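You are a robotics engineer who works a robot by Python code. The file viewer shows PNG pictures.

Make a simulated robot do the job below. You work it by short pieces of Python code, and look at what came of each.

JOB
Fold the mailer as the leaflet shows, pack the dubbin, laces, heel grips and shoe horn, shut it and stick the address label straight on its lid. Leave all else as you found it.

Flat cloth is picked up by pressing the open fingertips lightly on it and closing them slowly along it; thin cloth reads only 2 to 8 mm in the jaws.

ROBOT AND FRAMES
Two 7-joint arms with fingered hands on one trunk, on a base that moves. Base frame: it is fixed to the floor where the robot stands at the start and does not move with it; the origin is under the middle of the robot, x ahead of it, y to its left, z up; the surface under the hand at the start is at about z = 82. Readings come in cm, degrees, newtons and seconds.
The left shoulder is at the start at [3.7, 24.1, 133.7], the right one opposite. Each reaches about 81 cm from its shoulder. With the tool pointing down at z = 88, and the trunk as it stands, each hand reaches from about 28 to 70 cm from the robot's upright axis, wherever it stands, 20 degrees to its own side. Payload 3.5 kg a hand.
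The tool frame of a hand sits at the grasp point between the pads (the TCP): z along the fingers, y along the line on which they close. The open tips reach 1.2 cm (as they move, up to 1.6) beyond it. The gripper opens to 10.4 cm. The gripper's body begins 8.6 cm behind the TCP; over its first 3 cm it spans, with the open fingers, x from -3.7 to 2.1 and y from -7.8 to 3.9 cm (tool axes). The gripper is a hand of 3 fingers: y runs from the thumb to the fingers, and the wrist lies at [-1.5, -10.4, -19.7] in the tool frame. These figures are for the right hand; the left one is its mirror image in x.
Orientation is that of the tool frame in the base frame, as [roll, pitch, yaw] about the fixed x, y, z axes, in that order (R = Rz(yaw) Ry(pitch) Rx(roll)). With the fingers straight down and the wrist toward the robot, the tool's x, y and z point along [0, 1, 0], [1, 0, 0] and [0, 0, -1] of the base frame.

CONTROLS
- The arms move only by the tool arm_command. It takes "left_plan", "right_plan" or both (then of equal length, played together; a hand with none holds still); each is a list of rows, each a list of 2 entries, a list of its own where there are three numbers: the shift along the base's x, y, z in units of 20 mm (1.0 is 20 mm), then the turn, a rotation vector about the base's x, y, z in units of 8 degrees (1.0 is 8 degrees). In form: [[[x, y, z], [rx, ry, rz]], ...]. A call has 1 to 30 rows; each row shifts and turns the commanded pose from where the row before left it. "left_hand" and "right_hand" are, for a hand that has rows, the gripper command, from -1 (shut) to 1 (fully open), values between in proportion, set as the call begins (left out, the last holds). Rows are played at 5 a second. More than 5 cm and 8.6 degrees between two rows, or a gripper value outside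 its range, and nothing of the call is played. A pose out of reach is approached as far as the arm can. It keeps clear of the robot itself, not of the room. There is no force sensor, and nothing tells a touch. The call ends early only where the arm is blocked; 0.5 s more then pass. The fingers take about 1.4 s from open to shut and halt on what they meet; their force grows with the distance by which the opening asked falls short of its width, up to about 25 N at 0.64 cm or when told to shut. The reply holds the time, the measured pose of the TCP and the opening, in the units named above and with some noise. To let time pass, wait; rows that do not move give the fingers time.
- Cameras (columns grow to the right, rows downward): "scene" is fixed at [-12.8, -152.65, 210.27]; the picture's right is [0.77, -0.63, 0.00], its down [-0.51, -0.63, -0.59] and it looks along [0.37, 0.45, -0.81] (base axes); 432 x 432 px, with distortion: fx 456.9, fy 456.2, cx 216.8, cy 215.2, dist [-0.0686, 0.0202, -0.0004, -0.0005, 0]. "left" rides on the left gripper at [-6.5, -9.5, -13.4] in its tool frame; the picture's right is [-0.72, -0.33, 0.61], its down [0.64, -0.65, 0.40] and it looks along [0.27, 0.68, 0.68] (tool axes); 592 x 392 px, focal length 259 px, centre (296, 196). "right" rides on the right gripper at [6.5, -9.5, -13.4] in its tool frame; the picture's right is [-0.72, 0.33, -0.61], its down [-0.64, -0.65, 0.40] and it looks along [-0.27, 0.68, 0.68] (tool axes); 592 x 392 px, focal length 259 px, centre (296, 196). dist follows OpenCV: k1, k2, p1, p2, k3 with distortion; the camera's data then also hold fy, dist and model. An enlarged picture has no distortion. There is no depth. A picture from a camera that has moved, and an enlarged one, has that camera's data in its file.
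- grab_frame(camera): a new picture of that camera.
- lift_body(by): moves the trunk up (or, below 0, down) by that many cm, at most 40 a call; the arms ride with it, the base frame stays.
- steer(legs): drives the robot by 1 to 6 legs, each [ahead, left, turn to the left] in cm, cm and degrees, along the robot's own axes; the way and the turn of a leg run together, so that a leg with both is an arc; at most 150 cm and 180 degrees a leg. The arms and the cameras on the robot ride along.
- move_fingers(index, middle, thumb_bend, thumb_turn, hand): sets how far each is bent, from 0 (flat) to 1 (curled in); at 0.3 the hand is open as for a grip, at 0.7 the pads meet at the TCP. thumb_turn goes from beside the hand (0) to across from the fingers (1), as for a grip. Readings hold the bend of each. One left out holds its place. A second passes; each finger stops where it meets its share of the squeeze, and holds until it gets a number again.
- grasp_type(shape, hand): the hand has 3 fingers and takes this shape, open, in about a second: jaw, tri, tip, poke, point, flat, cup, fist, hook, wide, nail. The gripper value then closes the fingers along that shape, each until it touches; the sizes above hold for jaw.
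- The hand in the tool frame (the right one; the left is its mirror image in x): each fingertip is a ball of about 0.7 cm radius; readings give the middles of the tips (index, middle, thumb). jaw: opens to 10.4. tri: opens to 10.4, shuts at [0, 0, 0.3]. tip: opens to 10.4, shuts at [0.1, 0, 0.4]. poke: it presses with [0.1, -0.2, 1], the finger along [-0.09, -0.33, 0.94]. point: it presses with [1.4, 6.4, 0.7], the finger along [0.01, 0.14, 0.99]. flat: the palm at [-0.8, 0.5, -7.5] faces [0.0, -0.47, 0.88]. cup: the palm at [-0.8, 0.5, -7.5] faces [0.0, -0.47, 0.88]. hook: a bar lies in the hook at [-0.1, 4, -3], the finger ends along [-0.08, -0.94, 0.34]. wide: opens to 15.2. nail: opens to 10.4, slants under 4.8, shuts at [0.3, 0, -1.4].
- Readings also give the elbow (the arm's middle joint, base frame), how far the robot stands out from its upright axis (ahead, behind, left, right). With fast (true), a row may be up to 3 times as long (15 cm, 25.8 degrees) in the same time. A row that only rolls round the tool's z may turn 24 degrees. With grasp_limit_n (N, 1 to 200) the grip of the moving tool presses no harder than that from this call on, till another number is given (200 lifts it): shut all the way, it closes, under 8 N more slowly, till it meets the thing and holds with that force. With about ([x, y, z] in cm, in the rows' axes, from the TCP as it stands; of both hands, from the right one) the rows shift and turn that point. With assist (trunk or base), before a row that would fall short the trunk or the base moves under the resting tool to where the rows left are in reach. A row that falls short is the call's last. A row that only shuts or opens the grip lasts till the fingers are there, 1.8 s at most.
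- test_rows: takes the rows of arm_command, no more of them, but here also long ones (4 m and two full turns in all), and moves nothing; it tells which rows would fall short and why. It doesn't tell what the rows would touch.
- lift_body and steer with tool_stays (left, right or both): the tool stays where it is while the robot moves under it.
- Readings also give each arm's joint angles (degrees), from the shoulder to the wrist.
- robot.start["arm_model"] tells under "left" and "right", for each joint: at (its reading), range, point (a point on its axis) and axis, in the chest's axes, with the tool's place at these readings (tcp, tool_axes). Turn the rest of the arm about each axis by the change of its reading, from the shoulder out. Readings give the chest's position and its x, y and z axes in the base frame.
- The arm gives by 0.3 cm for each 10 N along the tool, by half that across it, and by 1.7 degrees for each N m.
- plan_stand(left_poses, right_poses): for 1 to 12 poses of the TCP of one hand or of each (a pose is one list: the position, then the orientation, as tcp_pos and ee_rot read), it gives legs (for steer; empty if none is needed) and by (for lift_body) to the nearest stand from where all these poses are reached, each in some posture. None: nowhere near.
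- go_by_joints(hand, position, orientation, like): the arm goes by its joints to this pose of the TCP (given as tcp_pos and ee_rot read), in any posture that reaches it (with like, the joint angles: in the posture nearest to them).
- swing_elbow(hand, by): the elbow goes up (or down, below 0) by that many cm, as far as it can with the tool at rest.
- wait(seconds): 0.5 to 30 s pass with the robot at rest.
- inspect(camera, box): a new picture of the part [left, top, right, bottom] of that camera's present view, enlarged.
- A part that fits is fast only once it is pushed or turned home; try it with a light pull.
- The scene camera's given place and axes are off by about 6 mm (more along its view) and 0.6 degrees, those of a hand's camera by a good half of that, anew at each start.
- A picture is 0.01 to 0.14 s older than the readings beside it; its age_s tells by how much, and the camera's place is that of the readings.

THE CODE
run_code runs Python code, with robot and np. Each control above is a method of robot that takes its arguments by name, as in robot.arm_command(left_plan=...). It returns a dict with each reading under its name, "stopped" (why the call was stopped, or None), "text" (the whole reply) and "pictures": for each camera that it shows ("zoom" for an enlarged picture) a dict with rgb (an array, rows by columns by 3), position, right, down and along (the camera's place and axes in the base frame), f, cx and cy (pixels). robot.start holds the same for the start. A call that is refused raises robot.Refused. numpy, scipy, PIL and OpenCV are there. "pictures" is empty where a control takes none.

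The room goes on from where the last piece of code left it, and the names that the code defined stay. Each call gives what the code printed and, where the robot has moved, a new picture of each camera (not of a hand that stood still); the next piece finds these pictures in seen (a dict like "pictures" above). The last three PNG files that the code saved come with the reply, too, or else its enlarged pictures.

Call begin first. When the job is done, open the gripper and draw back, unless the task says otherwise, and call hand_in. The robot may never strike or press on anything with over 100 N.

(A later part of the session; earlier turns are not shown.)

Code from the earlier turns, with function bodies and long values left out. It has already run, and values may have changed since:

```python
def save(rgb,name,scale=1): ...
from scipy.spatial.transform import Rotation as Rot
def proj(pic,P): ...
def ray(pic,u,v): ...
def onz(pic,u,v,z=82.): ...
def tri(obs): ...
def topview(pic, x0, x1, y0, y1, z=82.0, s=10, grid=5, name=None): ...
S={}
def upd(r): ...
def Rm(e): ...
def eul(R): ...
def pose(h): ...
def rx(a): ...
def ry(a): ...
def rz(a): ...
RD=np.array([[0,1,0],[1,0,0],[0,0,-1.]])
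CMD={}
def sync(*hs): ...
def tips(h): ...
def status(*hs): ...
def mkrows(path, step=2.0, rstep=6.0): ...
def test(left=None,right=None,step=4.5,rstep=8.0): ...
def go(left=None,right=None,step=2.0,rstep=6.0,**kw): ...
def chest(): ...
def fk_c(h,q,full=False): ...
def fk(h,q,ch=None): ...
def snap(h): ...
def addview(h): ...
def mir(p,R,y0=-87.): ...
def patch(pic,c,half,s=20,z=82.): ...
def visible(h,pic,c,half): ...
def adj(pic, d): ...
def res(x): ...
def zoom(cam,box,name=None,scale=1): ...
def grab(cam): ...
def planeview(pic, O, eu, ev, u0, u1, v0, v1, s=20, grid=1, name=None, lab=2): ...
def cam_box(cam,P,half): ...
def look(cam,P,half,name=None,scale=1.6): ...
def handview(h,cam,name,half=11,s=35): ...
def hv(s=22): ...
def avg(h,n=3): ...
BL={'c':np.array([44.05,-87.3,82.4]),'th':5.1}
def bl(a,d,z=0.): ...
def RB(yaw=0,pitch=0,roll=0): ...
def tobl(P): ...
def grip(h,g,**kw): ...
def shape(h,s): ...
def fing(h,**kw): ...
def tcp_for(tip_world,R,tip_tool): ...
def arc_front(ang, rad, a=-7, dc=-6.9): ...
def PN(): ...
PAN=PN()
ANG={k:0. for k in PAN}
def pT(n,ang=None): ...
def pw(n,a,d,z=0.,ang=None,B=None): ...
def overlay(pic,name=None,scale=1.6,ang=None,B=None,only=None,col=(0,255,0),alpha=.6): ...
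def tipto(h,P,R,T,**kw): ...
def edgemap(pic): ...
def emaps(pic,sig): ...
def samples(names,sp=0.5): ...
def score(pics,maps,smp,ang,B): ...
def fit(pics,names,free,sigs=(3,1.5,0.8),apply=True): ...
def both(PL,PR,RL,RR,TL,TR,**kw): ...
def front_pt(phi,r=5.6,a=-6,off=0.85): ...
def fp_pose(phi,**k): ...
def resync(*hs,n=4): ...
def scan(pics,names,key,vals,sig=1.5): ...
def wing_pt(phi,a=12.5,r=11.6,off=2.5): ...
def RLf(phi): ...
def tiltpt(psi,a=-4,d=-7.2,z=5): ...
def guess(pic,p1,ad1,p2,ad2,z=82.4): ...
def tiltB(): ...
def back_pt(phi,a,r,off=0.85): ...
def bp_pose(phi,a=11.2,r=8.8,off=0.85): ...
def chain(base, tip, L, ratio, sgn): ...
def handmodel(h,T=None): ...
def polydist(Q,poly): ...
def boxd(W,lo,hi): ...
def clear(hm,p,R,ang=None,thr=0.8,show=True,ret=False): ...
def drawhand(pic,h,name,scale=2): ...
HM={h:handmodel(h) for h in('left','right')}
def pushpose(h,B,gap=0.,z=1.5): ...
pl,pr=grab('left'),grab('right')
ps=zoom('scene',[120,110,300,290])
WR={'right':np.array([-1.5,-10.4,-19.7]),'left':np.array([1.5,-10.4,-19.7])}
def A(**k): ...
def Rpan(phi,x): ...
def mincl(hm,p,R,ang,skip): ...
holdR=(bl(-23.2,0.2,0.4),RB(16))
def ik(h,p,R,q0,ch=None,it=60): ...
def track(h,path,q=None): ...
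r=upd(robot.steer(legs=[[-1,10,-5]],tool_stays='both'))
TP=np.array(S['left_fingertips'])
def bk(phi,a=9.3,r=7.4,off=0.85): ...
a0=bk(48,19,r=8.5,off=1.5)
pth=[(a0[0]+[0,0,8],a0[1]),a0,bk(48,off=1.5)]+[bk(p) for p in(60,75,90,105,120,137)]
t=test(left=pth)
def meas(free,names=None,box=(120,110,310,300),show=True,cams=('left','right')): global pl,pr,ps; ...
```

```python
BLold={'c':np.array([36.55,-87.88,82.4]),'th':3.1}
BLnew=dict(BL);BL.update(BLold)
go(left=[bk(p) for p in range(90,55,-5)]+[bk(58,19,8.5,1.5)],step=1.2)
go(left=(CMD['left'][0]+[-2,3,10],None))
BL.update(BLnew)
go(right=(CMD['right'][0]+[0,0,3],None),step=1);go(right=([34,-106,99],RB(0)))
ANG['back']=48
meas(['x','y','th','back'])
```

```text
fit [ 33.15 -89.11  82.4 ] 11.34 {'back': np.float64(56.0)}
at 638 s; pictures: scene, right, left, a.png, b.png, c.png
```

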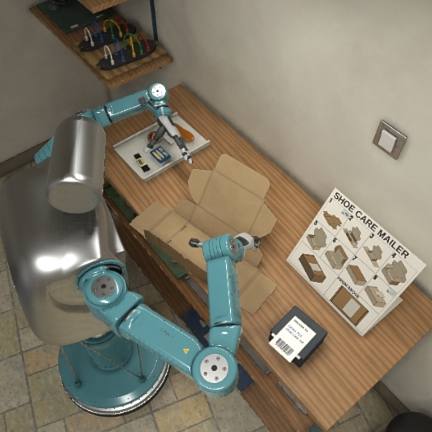

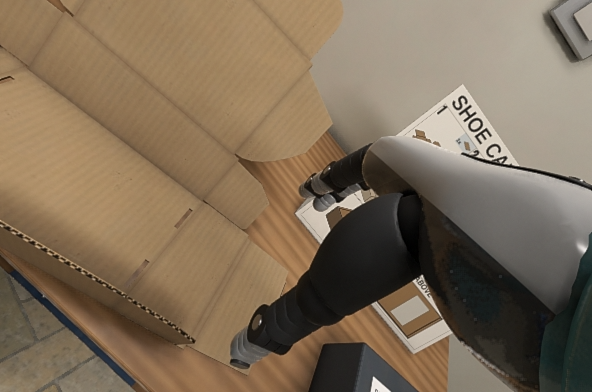

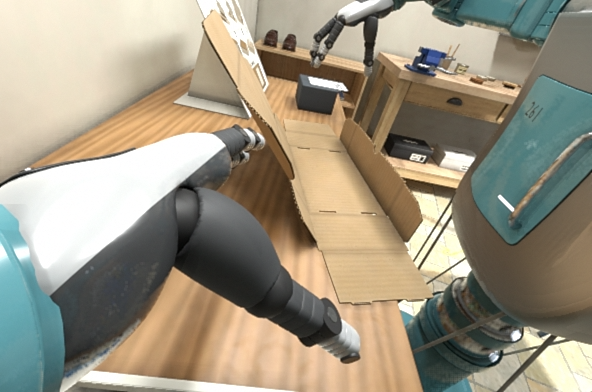

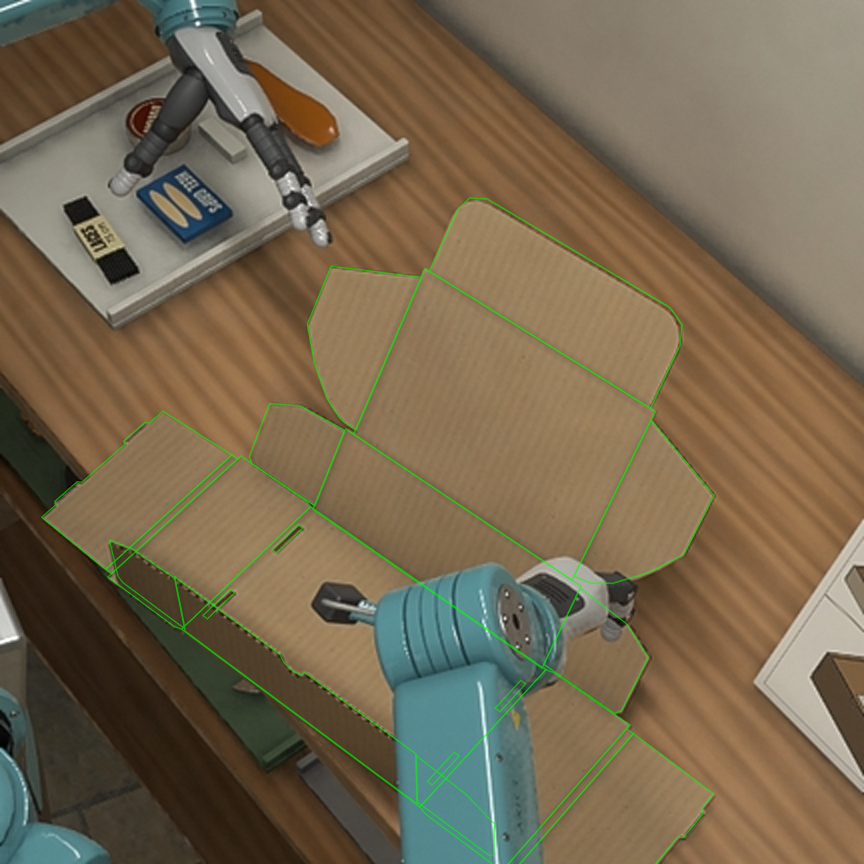

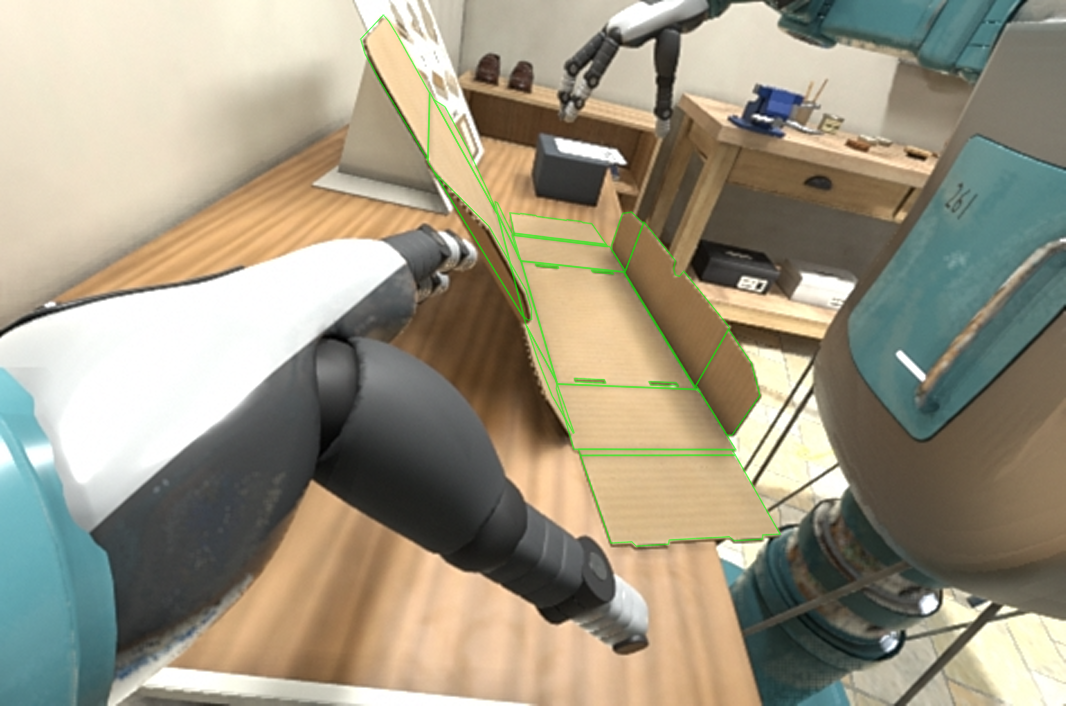

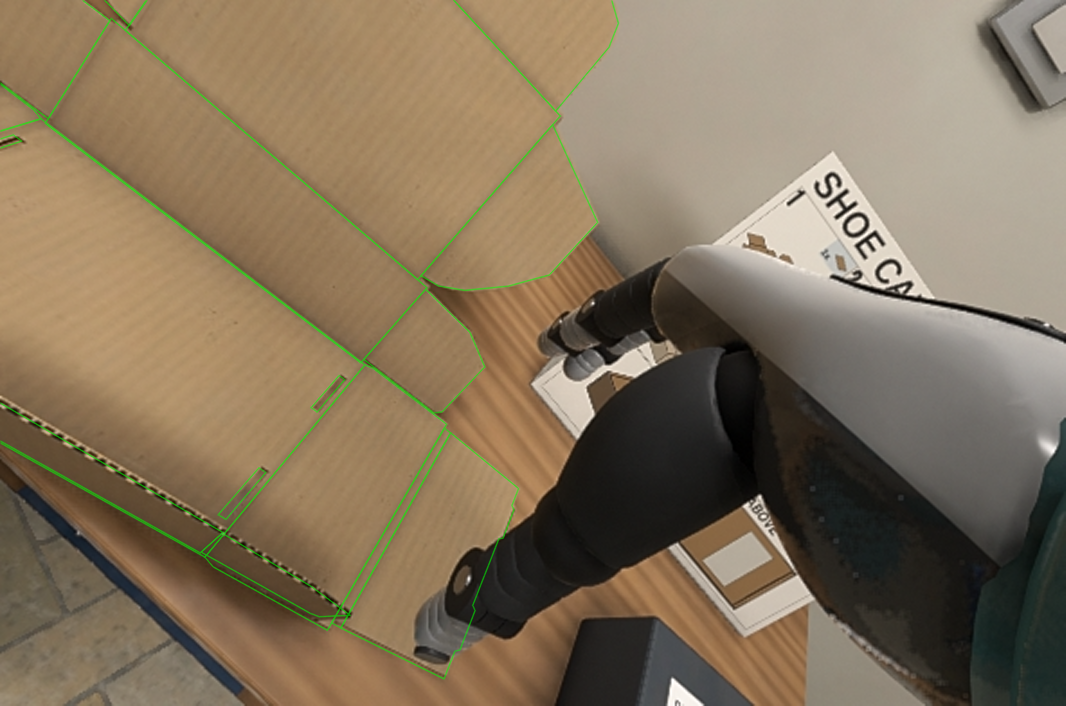

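```python
upd(robot.steer(legs=[[-6,0,0]],tool_stays='both'));resync('left','right');print(S['robot x, y, heading'],S['chest position'])
def jawtips(h,w):
    y=w/2+0.72;T=np.array([[0.6,y,0.37],[-1.12,y,0.4],[0.03,-y,0.27]]);return T*[1 if h=='right' else -1,1,1]
Bs=dict(BL);BL.update(c=np.array([38.8,-89,82.4]),th=3.)
def strad(x,w,a=5.,dz=0.):
    T=jawtips('right',w);R=rz(BL['th'])@ry(x[1])@rz(x[0])@rx(x[2])@RD
    return R,T
for w in(4,6,8):
  for yaw in(20,40,55):
    T=jawtips('right',w);hm=handmodel('right',T)
    for roll in(0,15,30,45):
        # roll about the thumb-index line keeps both on the table
        R0=RB(yaw,0,0);ax=R0@(T[1]-T[2]);ax/=np.linalg.norm(ax);R=Rot.from_rotvec(ax*np.radians(roll)).as_matrix()@R0
        p=tcp_for(bl(3,-7.97,0.8),R,T[2]);tp=tobl(p+T@R.T)
        c=[min(clear(hm,p,R,A(back=phi),ret=True)[n].min() for n in('back','lid','tuck','wL','wR','beL')) for phi in(110,120,130)]
        print(w,yaw,roll,tp[:2].round(1).tolist(),np.round(c,1),'front',clear(hm,p,R,A(),ret=True)['front'].min().round(2),'wrist',(p+R@WR['right']).round(0))
BL.update(Bs)
```

```text
[-10.07, -74.25, -13.9] [-4.1, -75.86, 115.8]
4 20 0 [[5.4, -3.1, 0.7], [3.8, -2.5, 0.7]] [ 3.9  1.7 -0.6] front -0.39 wrist [ 24. -91. 103.]
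4 20 15 [[5.3, -3.0, 1.1], [3.8, -2.5, 0.7]] [ 3.7  1.5 -0.7] front -0.65 wrist [ 25. -96. 102.]
4 20 30 [[5.2, -3.0, 1.5], [3.8, -2.5, 0.7]] [ 3.7  1.7 -0.5] front -0.72 wrist [  26. -100.   99.]
4 20 45 [[4.9, -3.0, 1.9], [3.8, -2.5, 0.7]] [ 3.9  2.  -0. ] front -1.47 wrist [  27. -104.   95.]
4 40 0 [[6.9, -4.2, 0.7], [5.6, -3.1, 0.7]] [ 4.6  2.3 -1.8] front -0.22 wrist [ 26. -93. 103.]
4 40 15 [[6.9, -4.1, 1.1], [5.6, -3.1, 0.7]] [ 3.6  1.4 -2.9] front -1.0 wrist [ 29. -97. 102.]
4 40 30 [[6.7, -4.0, 1.5], [5.6, -3.1, 0.7]] [ 2.9  0.9 -2.2] front -1.28 wrist [  31. -101.   99.]
4 40 45 [[6.5, -3.9, 1.9], [5.6, -3.1, 0.7]] [ 2.4  0.8 -1.9] front -0.99 wrist [  33. -104.   95.]
4 55 0 [[7.8, -5.3, 0.7], [6.8, -3.9, 0.7]] [ 5.5  1.4 -3.3] front -0.12 wrist [ 28. -94. 103.]
4 55 15 [[7.7, -5.3, 1.1], [6.8, -3.9, 0.7]] [ 3.2 -0.9 -4.6] front -1.21 wrist [ 32. -97. 102.]
4 55 30 [[7.6, -5.1, 1.5], [6.8, -3.9, 0.7]] [ 1.1 -2.3 -3.8] front -0.98 wrist [  35. -100.   99.]
4 55 45 [[7.4, -4.9, 1.9], [6.8, -3.9, 0.7]] [-0.  -2.7 -4.2] front -1.01 wrist [  37. -103.   95.]
6 20 0 [[6.1, -1.2, 0.7], [4.5, -0.6, 0.7]] [ 2.8  0.9 -1.4] front -1.19 wrist [ 25. -90. 103.]
6 20 15 [[6.0, -1.2, 1.1], [4.5, -0.6, 0.7]] [ 2.6  0.6 -1.4] front -1.43 wrist [ 26. -95. 102.]
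6 20 30 [[5.8, -1.1, 1.5], [4.5, -0.6, 0.7]] [ 2.5  0.7 -1.4] front -1.11 wrist [  27. -100.   99.]
6 20 45 [[5.6, -1.1, 1.9], [4.5, -0.6, 0.7]] [ 2.6  0.9 -1. ] front -1.11 wrist [  28. -103.   96.]
6 40 0 [[8.2, -2.6, 0.7], [6.9, -1.5, 0.7]] [ 3.8  1.6 -2.5] front -0.89 wrist [ 27. -92. 103.]
6 40 15 [[8.2, -2.6, 1.1], [6.9, -1.5, 0.7]] [ 2.8  0.6 -3.8] front -1.2 wrist [ 30. -96. 102.]
6 40 30 [[8.0, -2.5, 1.5], [6.9, -1.5, 0.7]] [ 1.9 -0.2 -3.7] front -0.95 wrist [  32. -100.   99.]
6 40 45 [[7.8, -2.4, 1.9], [6.9, -1.5, 0.7]] [ 1.5 -0.2 -3.3] front -0.87 wrist [  34. -103.   96.]
6 55 0 [[9.4, -4.2, 0.7], [8.4, -2.8, 0.7]] [ 4.9  0.9 -3.8] front -0.65 wrist [ 28. -93. 103.]
6 55 15 [[9.4, -4.1, 1.1], [8.4, -2.8, 0.7]] [ 2.4 -1.7 -3.9] front -1.11 wrist [ 32. -96. 102.]
6 55 30 [[9.3, -4.0, 1.5], [8.4, -2.8, 0.7]] [ 0.1 -3.4 -2.9] front -0.94 wrist [ 36. -99.  99.]
6 55 45 [[9.1, -3.8, 1.9], [8.4, -2.8, 0.7]] [-1.4 -4.  -3. ] front -0.69 wrist [  38. -102.   96.]
8 20 0 [[6.8, 0.7, 0.7], [5.1, 1.3, 0.7]] [ 1.5  0.  -1.9] front -0.99 wrist [ 26. -90. 103.]
8 20 15 [[6.7, 0.7, 1.1], [5.1, 1.3, 0.7]] [ 1.3 -0.3 -2.1] front -0.98 wrist [ 27. -95. 102.]
8 20 30 [[6.5, 0.8, 1.5], [5.1, 1.3, 0.7]] [ 1.2 -0.3 -1.6] front -0.82 wrist [ 29. -99.  99.]
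8 20 45 [[6.3, 0.8, 1.9], [5.1, 1.3, 0.7]] [ 1.2 -0.1 -1.4] front -1.11 wrist [  30. -103.   96.]
8 40 0 [[9.5, -1.1, 0.7], [8.2, 0.0, 0.7]] [ 2.9  0.9 -3.1] front -1.27 wrist [ 28. -91. 103.]
8 40 15 [[9.5, -1.1, 1.1], [8.2, 0.0, 0.7]] [ 2.  -0.2 -4.6] front -0.96 wrist [ 31. -96. 102.]
8 40 30 [[9.3, -1.0, 1.5], [8.2, 0.0, 0.7]] [ 1.1 -1.3 -4.7] front -0.69 wrist [ 33. -99.  99.]
8 40 45 [[9.1, -0.8, 1.9], [8.2, 0.0, 0.7]] [ 0.6 -1.4 -4.4] front -0.69 wrist [  35. -102.   96.]
8 55 0 [[11.1, -3.0, 0.7], [10.1, -1.6, 0.7]] [ 4.1  0.4 -4.2] front -1.23 wrist [ 29. -92. 103.]
8 55 15 [[11.0, -3.0, 1.1], [10.1, -1.6, 0.7]] [ 1.7 -2.3 -3.3] front -1.02 wrist [ 33. -95. 102.]
8 55 30 [[10.9, -2.8, 1.5], [10.1, -1.6, 0.7]] [-0.8 -4.2 -3.4] front -0.74 wrist [ 36. -98.  99.]
8 55 45 [[10.7, -2.6, 1.9], [10.1, -1.6, 0.7]] [-2.4 -4.7 -3.4] front -0.66 wrist [  39. -101.   96.]
at 643 s; pictures: scene
```

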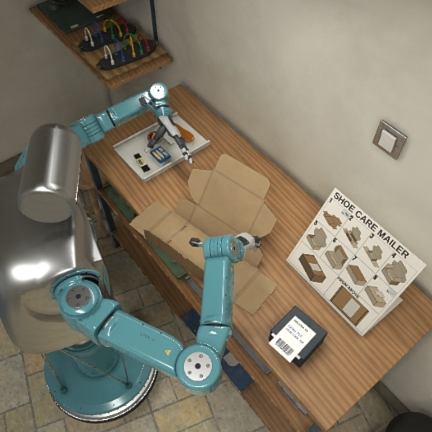

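```python
shape('right','nail');grip('right',-0.2);robot.wait(seconds=1);fing('right',index=0.6,middle=0.6);upd(robot.wait(seconds=2.5))
TS=np.array(S['right_fingertips']);print(TS);HM['right']=handmodel('right')
def strad(a=4.5,gap=0.,z=0.7,yaw=20,pitch=-19):
    R=RB(yaw,pitch);p=tcp_for(bl(a,-7.97-gap,0),R,TS[2]);p[2]+=82.4+z-(p+TS[:2]@R.T)[:,2].min();return p,R
p,R=strad();print(tobl(p+TS@R.T),clear(HM['right'],p,R,A(back=130),thr=1.2))
a1=strad(6,1.2,z=1.5);up1=(a1[0]+[0,0,9],a1[1])
for dz in(0,2,4,6,8): print(clear(HM['right'],a1[0]+[0,0,dz],a1[1],thr=.4))
Bs=dict(BL);BL.update(c=np.array([38.8,-89,82.4]),th=3.);a2=strad(6,0,z=1.5);BL.update(Bs)
t=test(right=[up1,a1,a2]);print(t)
if t.startswith('every'):
    go(right=[up1]);go(right=a1,step=1.5);go(right=a2,step=0.7);status('right')
    BL.update(c=np.array([38.8,-89,82.4]),th=3.)
    meas(['x','y','th','back'])
```

```text
[[ 0.61  1.96  0.49]
 [-1.11  1.99  0.4 ]
 [ 0.15 -2.93 -1.51]]
[[ 6.74 -3.17  0.7 ]
 [ 5.12 -2.58  0.79]
 [ 4.5  -7.97  1.  ]] floor-itip:0.0 floor-mtip:0.09 front-ttip:0.09 TABLE-itip:0.15 TABLE-mtip:0.24 floor-i2:0.57 floor-ttip:0.61 front-t2:0.61 floor-m2:0.63





right hand would fall short: row 6 (row 6: joint 4 at its end (1 is at the shoulder); short by 4.2 cm and 5.0 degrees; another posture of the arm reaches the last pose; with assist the robot looks for a place from which the rows are in reach)
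right fingertips at the last pose, as now bent (base frame): [[35.2, -81.0, 84.0], [35.8, -82.6, 84.0], [30.5, -83.5, 84.2]]
at 650 s; pictures: scene, right
```

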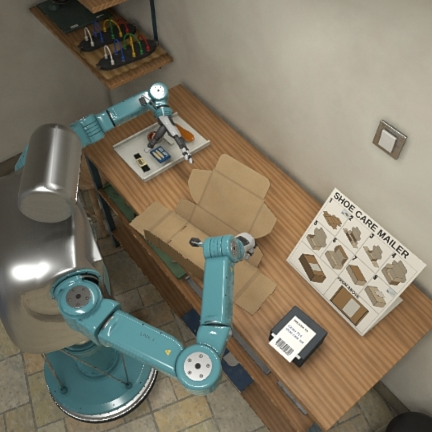

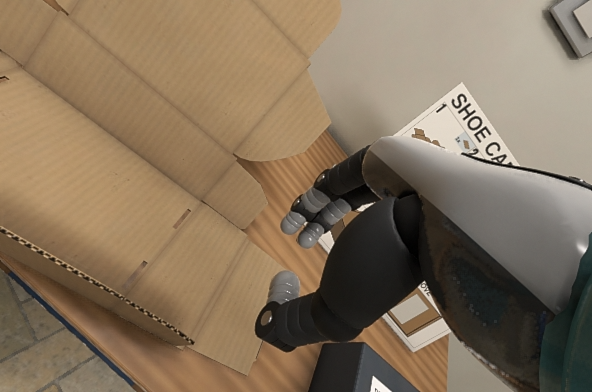

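```python
go(left=(CMD['left'][0]+[-6,2,3],None))
upd(robot.steer(legs=[[-7,0,0]],tool_stays='both'));resync('left','right');print(S['robot x, y, heading'],S['chest position'])
t=test(right=[up1,a1,a2]);print(t)
if t.startswith('every'):
    go(right=[up1]);go(right=a1,step=1.5);go(right=a2,step=0.7);status('right')
    BL.update(c=np.array([38.8,-89,82.4]),th=3.)
    meas(['x','y','th','back'])
```

```text
[-16.69, -72.24, -13.9] [-10.85, -74.25, 115.78]
every row is in reach
right fingertips at the last pose, as now bent (base frame): [[35.2, -81.0, 84.0], [35.9, -82.6, 84.0], [30.5, -83.6, 84.2]]
right p [ 33.66 -82.5   83.76] err [ 0.07 -0.21  0.03] roterr [0.09 0.04 0.  ] w 3.79 bend [0.6, 0.6, 0.42, 1.0] 
   tips [[35.27, -81.15, 83.94], [35.95, -82.74, 84.03], [30.6, -83.64, 84.23]] 
   q [68.8, 27.2, -86.3, 108.3, 14.3, -51.9, 60.9] elbow [5.66, -114.74, 101.09]
fit [ 38.73 -88.14  82.4 ] -1.17 {'back': np.float64(53.7)}
at 664 s; pictures: scene, right, left, a.png, b.png, c.png
```

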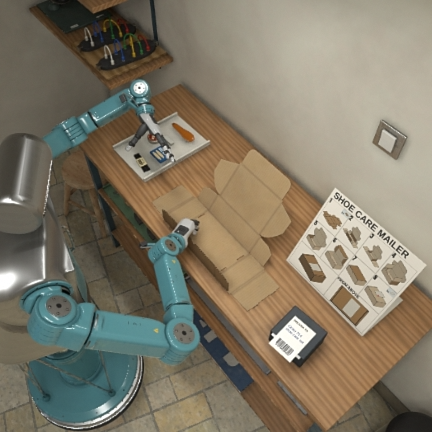

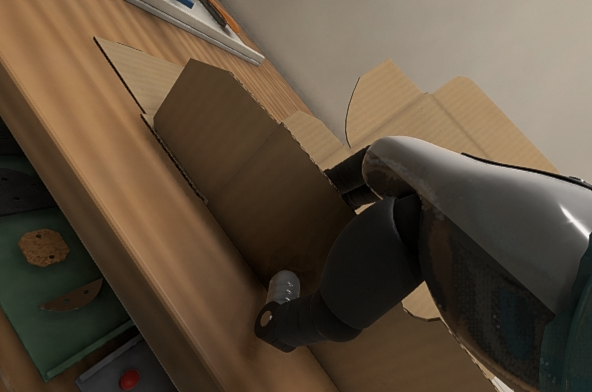

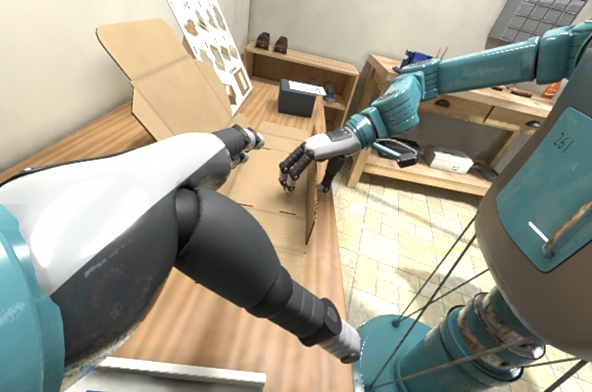

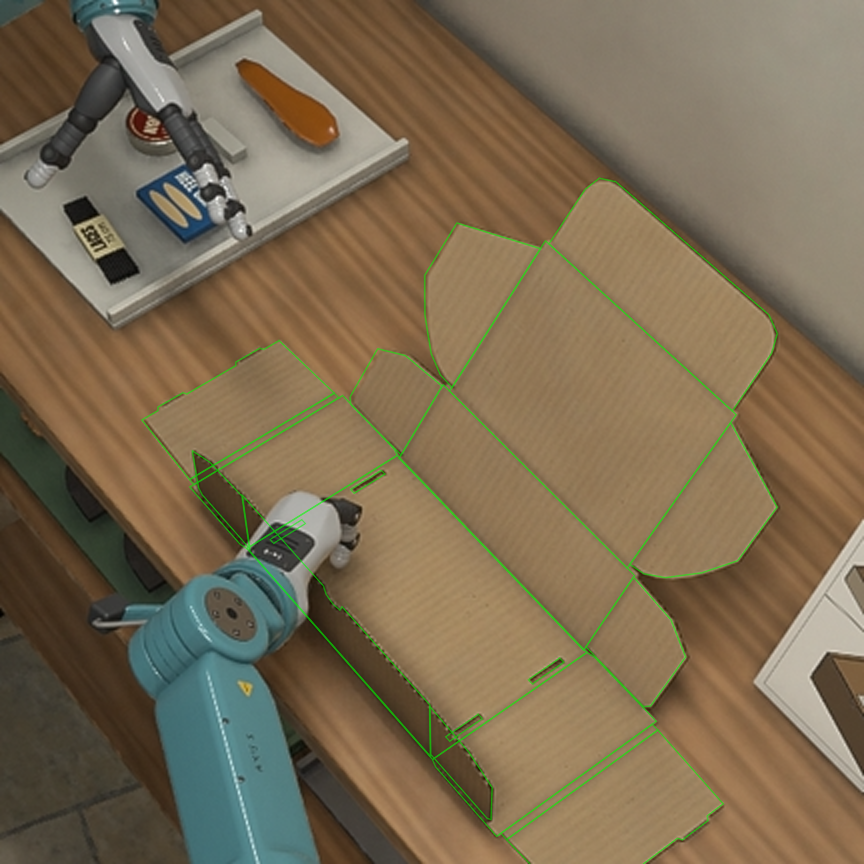

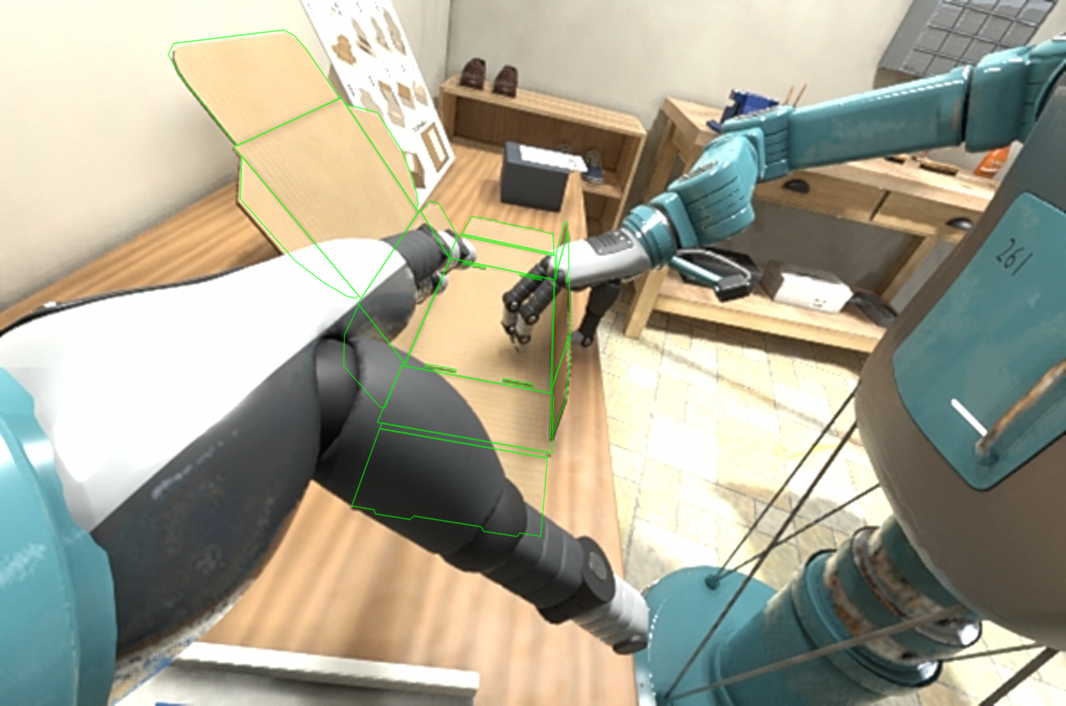

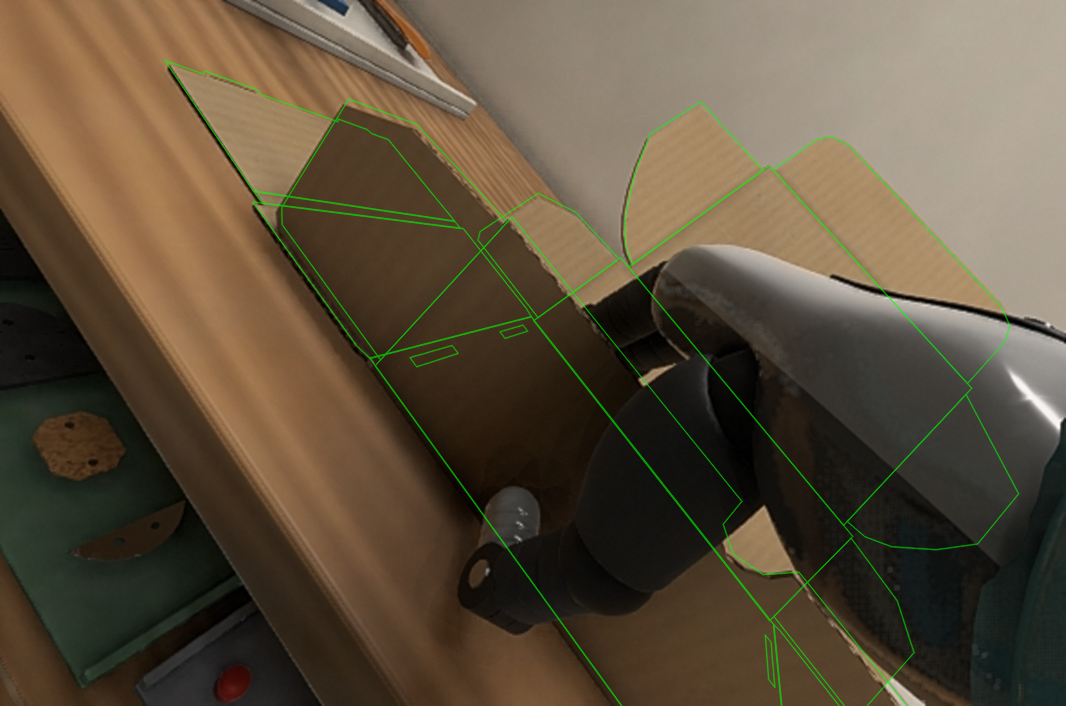

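```python
go(right=strad(6.5,0.5,z=1.5),step=1)
def drive_to(x,y,hd,stay='both'):
    for i in range(2):
        X,Y,H=S['robot x, y, heading'];v=rz(-(H+hd)/2)@np.array([x-X,y-Y,0])
        if np.hypot(*v[:2])<0.8 and abs(hd-H)<1.5: break
        kw={'tool_stays':stay} if stay else {}
        r=upd(robot.steer(legs=[[float(v[0]),float(v[1]),float(hd-H)]],**kw))
    print('base',S['robot x, y, heading'],'chest',S['chest position'])
drive_to(-8,-73,-20);resync('left','right');status()
for phi in(54,75,90,105,120,133):
    p,R=bk(phi);print(phi,p+R@WR['left'],clear(HM['left'],p,R,A(back=phi,beL=0),thr=.45))
a0=bk(54,19,r=8.5,off=1.5)
pth=[(a0[0]+[0,0,8],a0[1]),a0,bk(54,off=1.5)]+[bk(p) for p in(60,75,90,105,120,133)]
print(test(left=pth));print(test(right=strad(6.5,0,z=0.1)))
```

```text
base [-7.89, -73.02, -19.9] chest [-2.3, -75.72, 115.73]
left p [ 36.23 -54.96  99.18] err [-0.  0.  0.] roterr [ 0. -0. -0.] w 14.36 bend [0.0, 0.0, 0.31, 1.0] 
   tips [[40.88, -63.34, 101.87], [42.06, -64.04, 99.65], [34.03, -49.47, 98.92]] 
   q [21.5, 72.6, -6.7, 96.1, 135.6, -90.6, -18.0] elbow [21.87, -28.26, 106.74]
right p [ 33.77 -80.68  83.65] err [0. 0. 0.] roterr [-0.  0. -0.] w 3.79 bend [0.6, 0.6, 0.42, 1.0] 
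   tips [[35.47, -79.45, 83.82], [36.03, -81.07, 83.91], [30.64, -81.61, 84.13]] 
   q [61.9, 20.3, -89.3, 119.7, 3.6, -67.8, 65.4] elbow [10.22, -114.22, 97.82]
54 [ 59.61 -54.99  94.75] lid-itip:0.07 back-itip:0.09 lid-i2:0.2 wL-i2:0.39 back-i2:0.43
75 [ 57.59 -56.9  100.83] lid-itip:0.07 back-itip:0.09 lid-i2:0.2 wL-i2:0.44
90 [ 52.4  -56.84 103.15] lid-itip:0.07 back-itip:0.09 lid-i2:0.18 lid-i1:0.39 wL-i1:0.39 wL-i2:0.42 back-i2:0.43
105 [ 47.63 -56.77 103.92] lid-itip:0.07 back-itip:0.09 lid-i2:0.2 wL-i2:0.44 back-i2:0.45
120 [ 42.81 -56.71 103.6 ] lid-itip:0.07 back-itip:0.09 lid-i2:0.21
133 [ 38.79 -56.66 102.46] lid-itip:0.07 back-itip:0.09 lid-i2:0.23
every row is in reach
left fingertips at the last pose, as now bent (base frame): [[41.5, -78.9, 88.3], [43.7, -80.0, 88.8], [44.7, -63.9, 84.4]]
every row is in reach
right fingertips at the last pose, as now bent (base frame): [[35.7, -79.3, 82.6], [36.2, -80.9, 82.6], [30.9, -81.5, 82.8]]
at 669 s; pictures: scene, right
```

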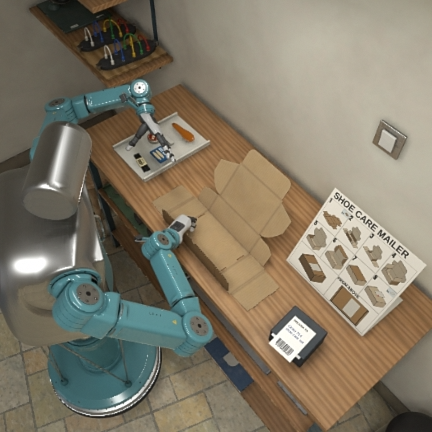

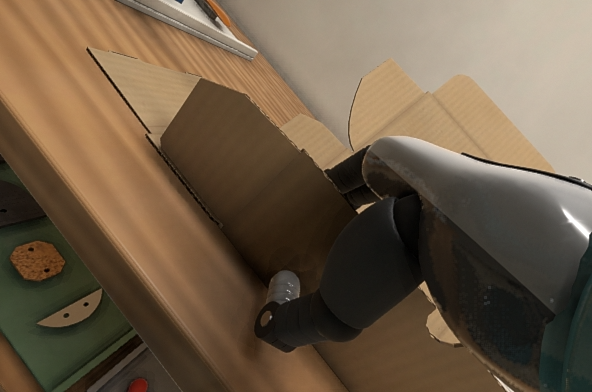

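```python
go(right=strad(6.5,0,z=1.0,pitch=-15),step=.6);go(right=strad(6.5,0,z=0.15,pitch=-15),step=.4)
go(left=pth[:2]);go(left=pth[2],step=1.2)
go(left=[bk(p) for p in range(54,100,5)],step=0.8,rstep=4);status()
ANG['back']=92
meas(['x','y','th','back'])
```

```text
left p [ 46.22 -69.85  85.78] err [ 0.01 -0.02 -0.14] roterr [-0.12 -0.17  0.2 ] w 14.03 bend [0.03, 0.0, 0.31, 1.0] 
   tips [[46.5, -78.76, 89.3], [48.05, -80.03, 88.89], [45.98, -64.01, 84.85]] 
   q [43.6, 46.3, -29.9, 94.9, 89.9, -74.0, -41.6] elbow [28.12, -38.97, 98.85]
right p [ 33.97 -80.48  82.78] err [-0.02  0.1   0.26] roterr [ 0.16 -0.79  0.17] w 3.71 bend [0.61, 0.57, 0.42, 1.0] 
   tips [[35.64, -79.34, 83.06], [36.4, -80.19, 83.09], [30.87, -81.39, 83.43]] 
   q [62.7, 18.4, -88.8, 117.2, 7.9, -68.9, 63.8] elbow [11.44, -113.33, 97.88]
fit [ 38.87 -88.    82.4 ] -1.74 {'back': np.float64(94.2)}
at 682 s; pictures: scene, right, left, a.png, b.png, c.png
```

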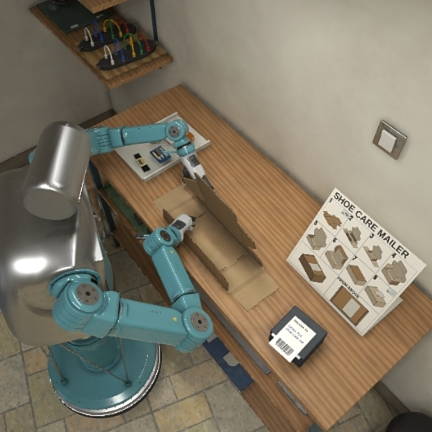

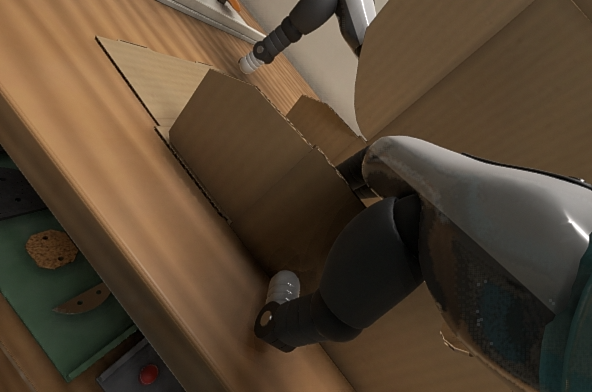

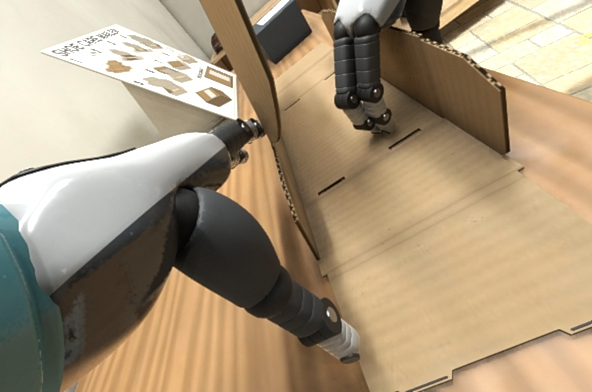

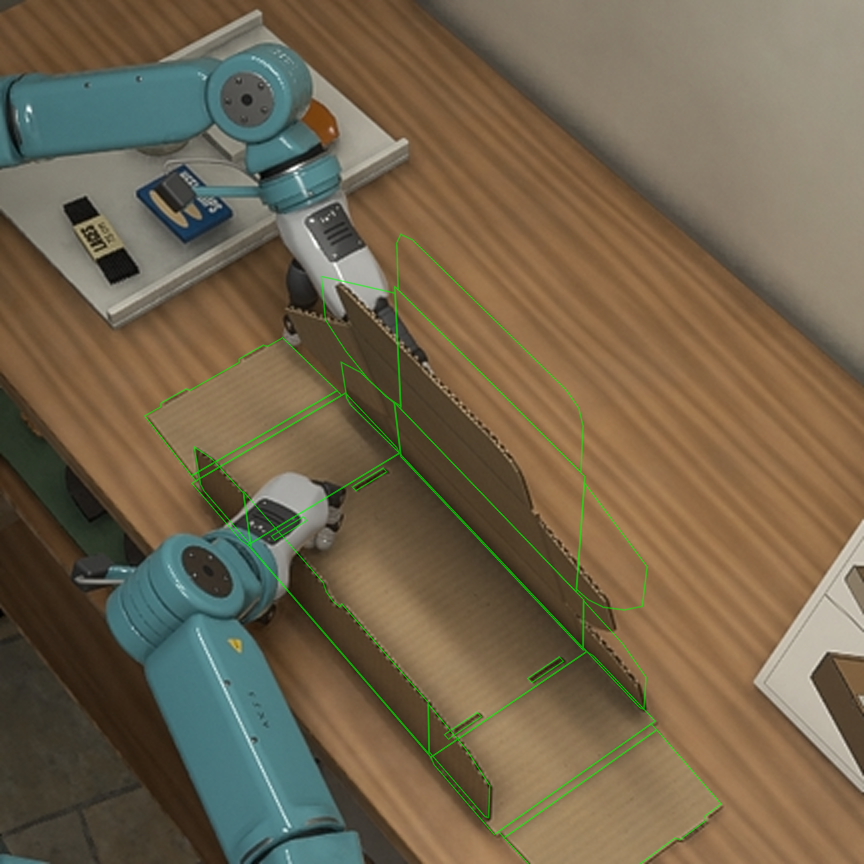

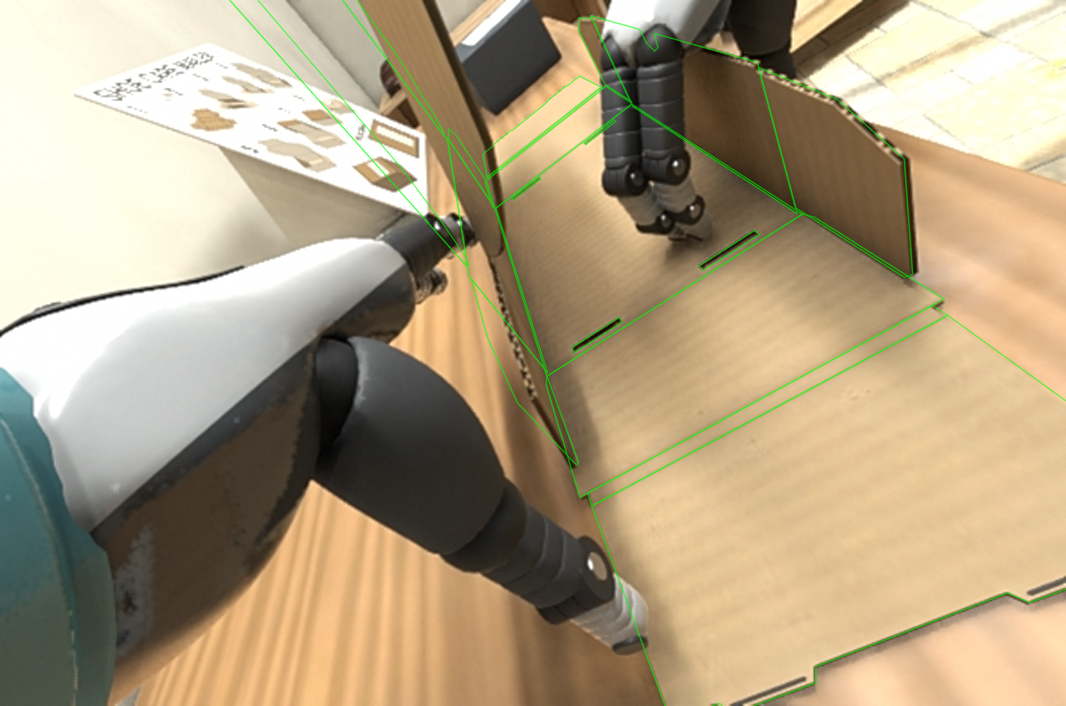

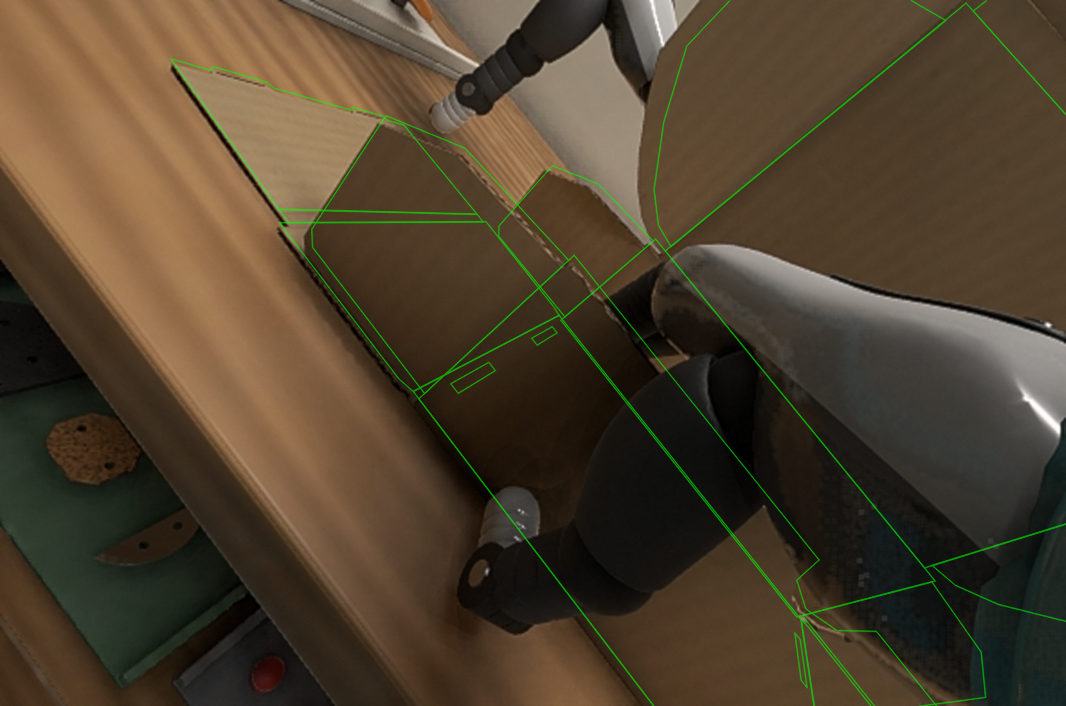

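```python
print(clear(HM['right'],*pose('right'),A(back=133),thr=1.5))
go(left=[bk(p) for p in (104,109,114,119,124,128)],step=0.8,rstep=4);status('left')
upd(robot.wait(seconds=1))
pl=grab('left');ps=zoom('scene',[120,110,310,300])
ANG['back']=scan([pl,ps],['lid','tuck','wR','beR'],'back',np.arange(115,145,1.));overlay(ps,'d.png',2)
go(left=[bk(p) for p in range(123,69,-5)],step=1,rstep=5)
go(left=bk(72,20),step=1.5)
upd(robot.wait(seconds=2))
pl,pr=grab('left'),grab('right');ps=zoom('scene',[120,110,310,300])
ANG['back']=scan([pl,pr,ps],['lid','tuck','wR','beR'],'back',np.arange(70,110,1.))
meas(['x','y','th','back','lid','wL','beL','front'])
```

```text
floor-itip:-0.21 floor-mtip:-0.11 TABLE-itip:-0.06 TABLE-mtip:0.04 front-ttip:0.34 lid-palm:0.35 floor-i2:0.36 floor-m2:0.41 lid-m0:0.49
left p [ 44.86 -69.76  85.53] err [-0.06 -0.01  0.06] roterr [-0.17  0.27  0.11] w 14.43 bend [0.0, 0.0, 0.31, 1.0] 
   tips [[42.1, -78.94, 88.68], [44.61, -79.94, 89.23], [45.31, -63.93, 84.6]] 
   q [30.1, 55.1, -28.4, 117.0, 72.3, -54.2, -42.9] elbow [24.37, -34.34, 99.36]
back [(115.0, np.float64(336.1)), (116.0, np.float64(326.0)), (117.0, np.float64(276.6)), (118.0, np.float64(253.5))]
back [(90.0, np.float64(404.4)), (91.0, np.float64(392.0)), (89.0, np.float64(387.6)), (88.0, np.float64(381.8))]
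fit [ 39.02 -88.06  82.4 ] -1.68 {'back': np.float64(87.6), 'lid': np.float64(2.0), 'wL': np.float64(19.4), 'beL': np.float64(0.6), 'front': np.float64(88.7)}
at 693 s; pictures: scene, left, a.png, b.png, c.png
```

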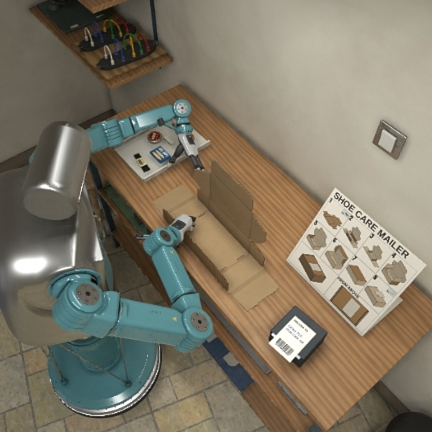

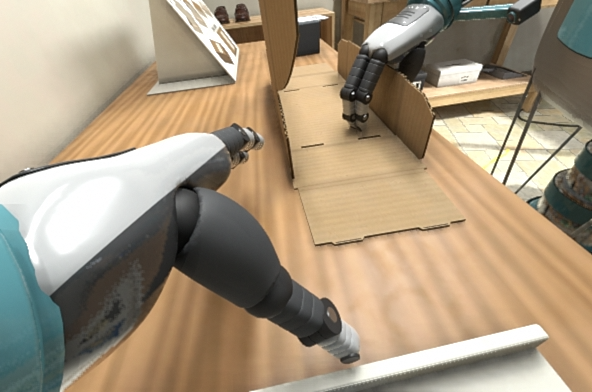

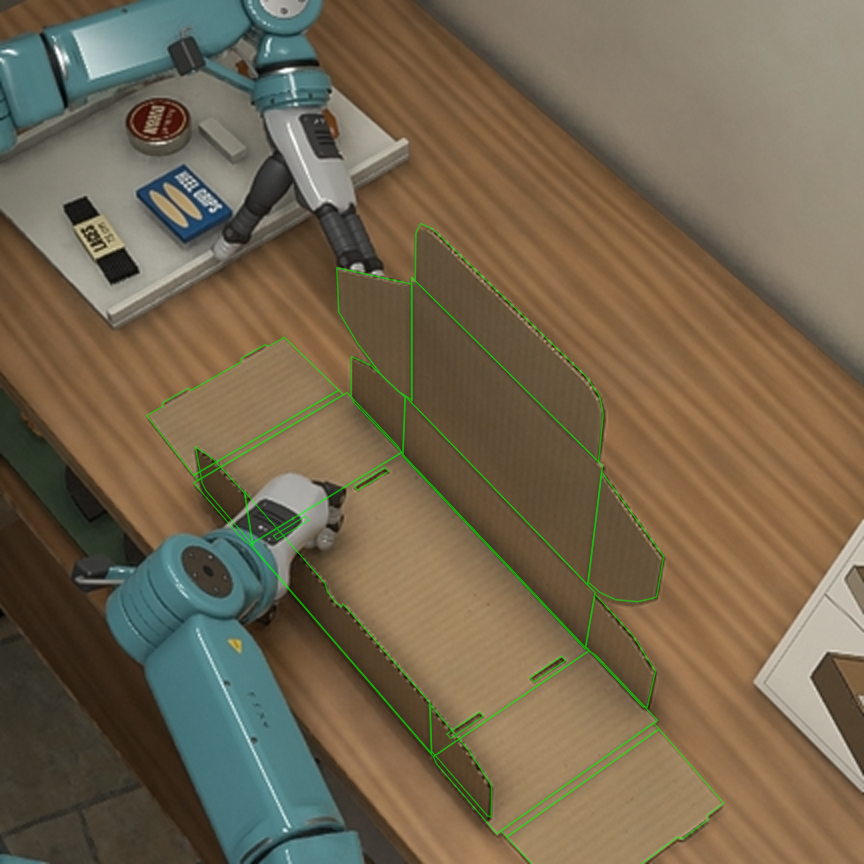

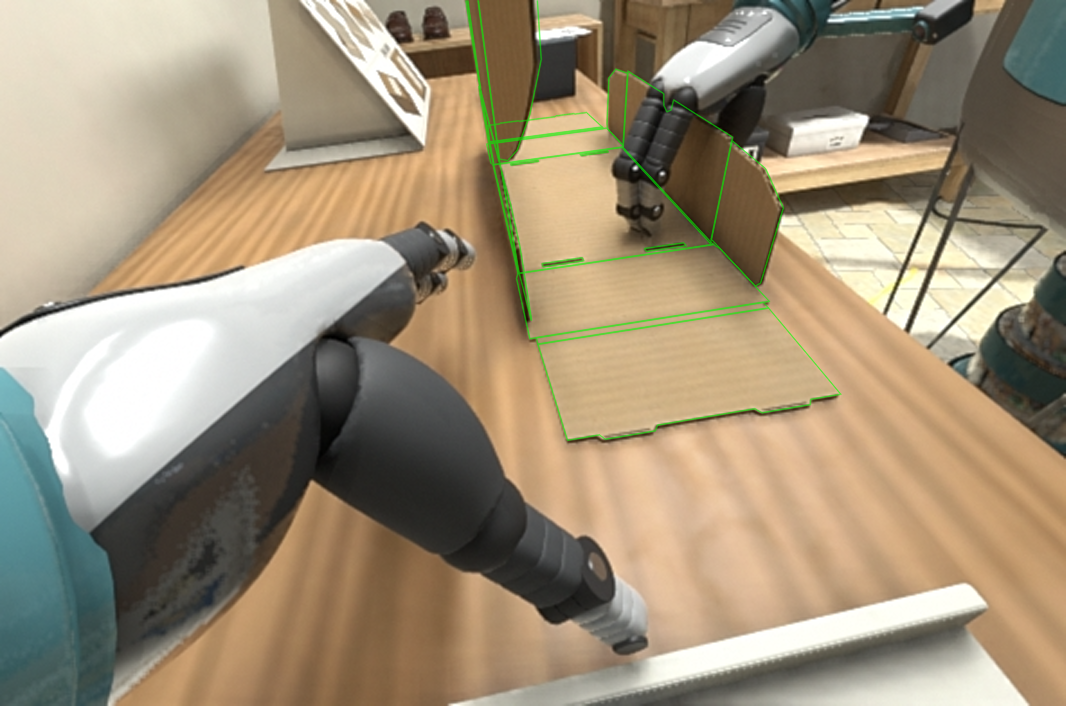

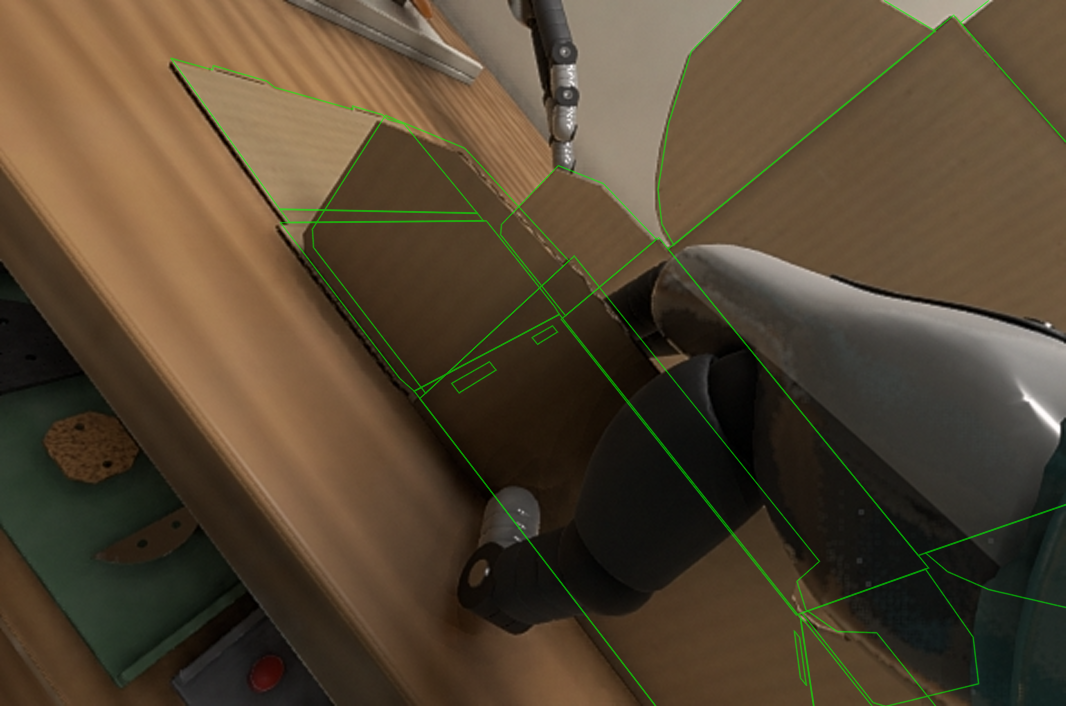

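```python
go(left=(CMD['left'][0]+[0,0,8],None))
shape('left','jaw');grip('left',0.1);upd(robot.wait(seconds=1.5));TW=np.array(S['left_fingertips']);print(TW);HM['left']=handmodel('left')
def wingpose(om,pitch=-15,zr=18.5,aF=8.9,gap=0.):
    an=A(wL=om);F=pw('lid',aF,7.1+zr,-0.87-gap,an);D=np.linalg.norm(TW[0]-TW[2]);dz=D*np.sin(np.radians(-pitch))
    Ls=np.linspace(2,7.5,200);Ws=np.array([pw('wL',10.2+L,7.1+zr-dz,0.72+gap,an) for L in Ls]);i=np.argmin(abs(np.linalg.norm(Ws-F,axis=1)-D))
    v=(F-Ws[i])/D;t=(TW[0]-TW[2])/D
    R=Rot.align_vectors([v,[0,0,-1]],[t,[0,0,1]],weights=[1000,1])[0].as_matrix()
    return tcp_for(F,R,TW[0]),R,Ls[i]
for pit in(-15,-30):
  for om in(19,0,-15,-28):
    p,R,L=wingpose(om,pit);print(pit,om,round(L,1),eul(R).round(0),(p+R@WR['left']).round(0),clear(HM['left'],p,R,A(wL=om),thr=.3))
```

```text
[[-0.63  3.53  0.41]
 [ 1.12  3.53  0.37]
 [-0.07 -3.6   0.35]]
-15 19 5.3 [165.   1.  31.] [ 40. -62. 117.] tuck-i0:-0.95 tuck-i1:-0.16 lid-i1:-0.01 wL-ttip:0.02 lid-itip:0.03 lid-i2:0.06 wL-t2:0.07
-15 0 5.4 [165.   1.  16.] [ 45. -61. 116.] tuck-i0:-0.7 tuck-i1:-0.2 lid-i1:-0.09 wL-ttip:0.02 lid-itip:0.03 lid-i2:0.03 wL-t2:0.08
-15 -15 5.6 [165.   1.   4.] [ 49. -61. 116.] tuck-i0:-0.52 tuck-i1:-0.22 lid-i1:-0.15 lid-i2:-0.0 wL-ttip:0.02 lid-itip:0.03 wL-t2:0.08
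-15 -28 5.8 [165.   1.  -8.] [ 52. -61. 116.] tuck-i0:-0.38 tuck-i1:-0.24 lid-i1:-0.21 lid-i2:-0.07 wL-ttip:0.02 lid-itip:0.03 wL-t2:0.08
-30 19 4.6 [150.   2.  32.] [ 38. -59. 111.] tuck-i0:-0.73 tuck-i1:-0.7 lid-i1:-0.38 lid-i2:-0.06 wL-ttip:0.02 lid-itip:0.03 wL-t2:0.1 wL-t1:0.26
-30 0 4.7 [150.   2.  17.] [ 43. -57. 111.] tuck-i0:-0.49 tuck-i1:-0.47 lid-i1:-0.27 lid-i2:-0.04 wL-ttip:0.02 lid-itip:0.03 wL-t2:0.12
-30 -15 4.8 [150.   2.   5.] [ 48. -57. 111.] tuck-i1:-0.27 tuck-i0:-0.25 lid-i1:-0.18 lid-i2:-0.01 wL-ttip:0.02 lid-itip:0.03 wL-t2:0.13
-30 -28 5.0 [150.   2.  -6.] [ 52. -58. 111.] lid-i1:-0.11 tuck-i1:-0.1 tuck-i0:-0.02 lid-i2:0.01 wL-ttip:0.02 lid-itip:0.03 wL-t2:0.14
at 698 s; pictures: scene, left
```

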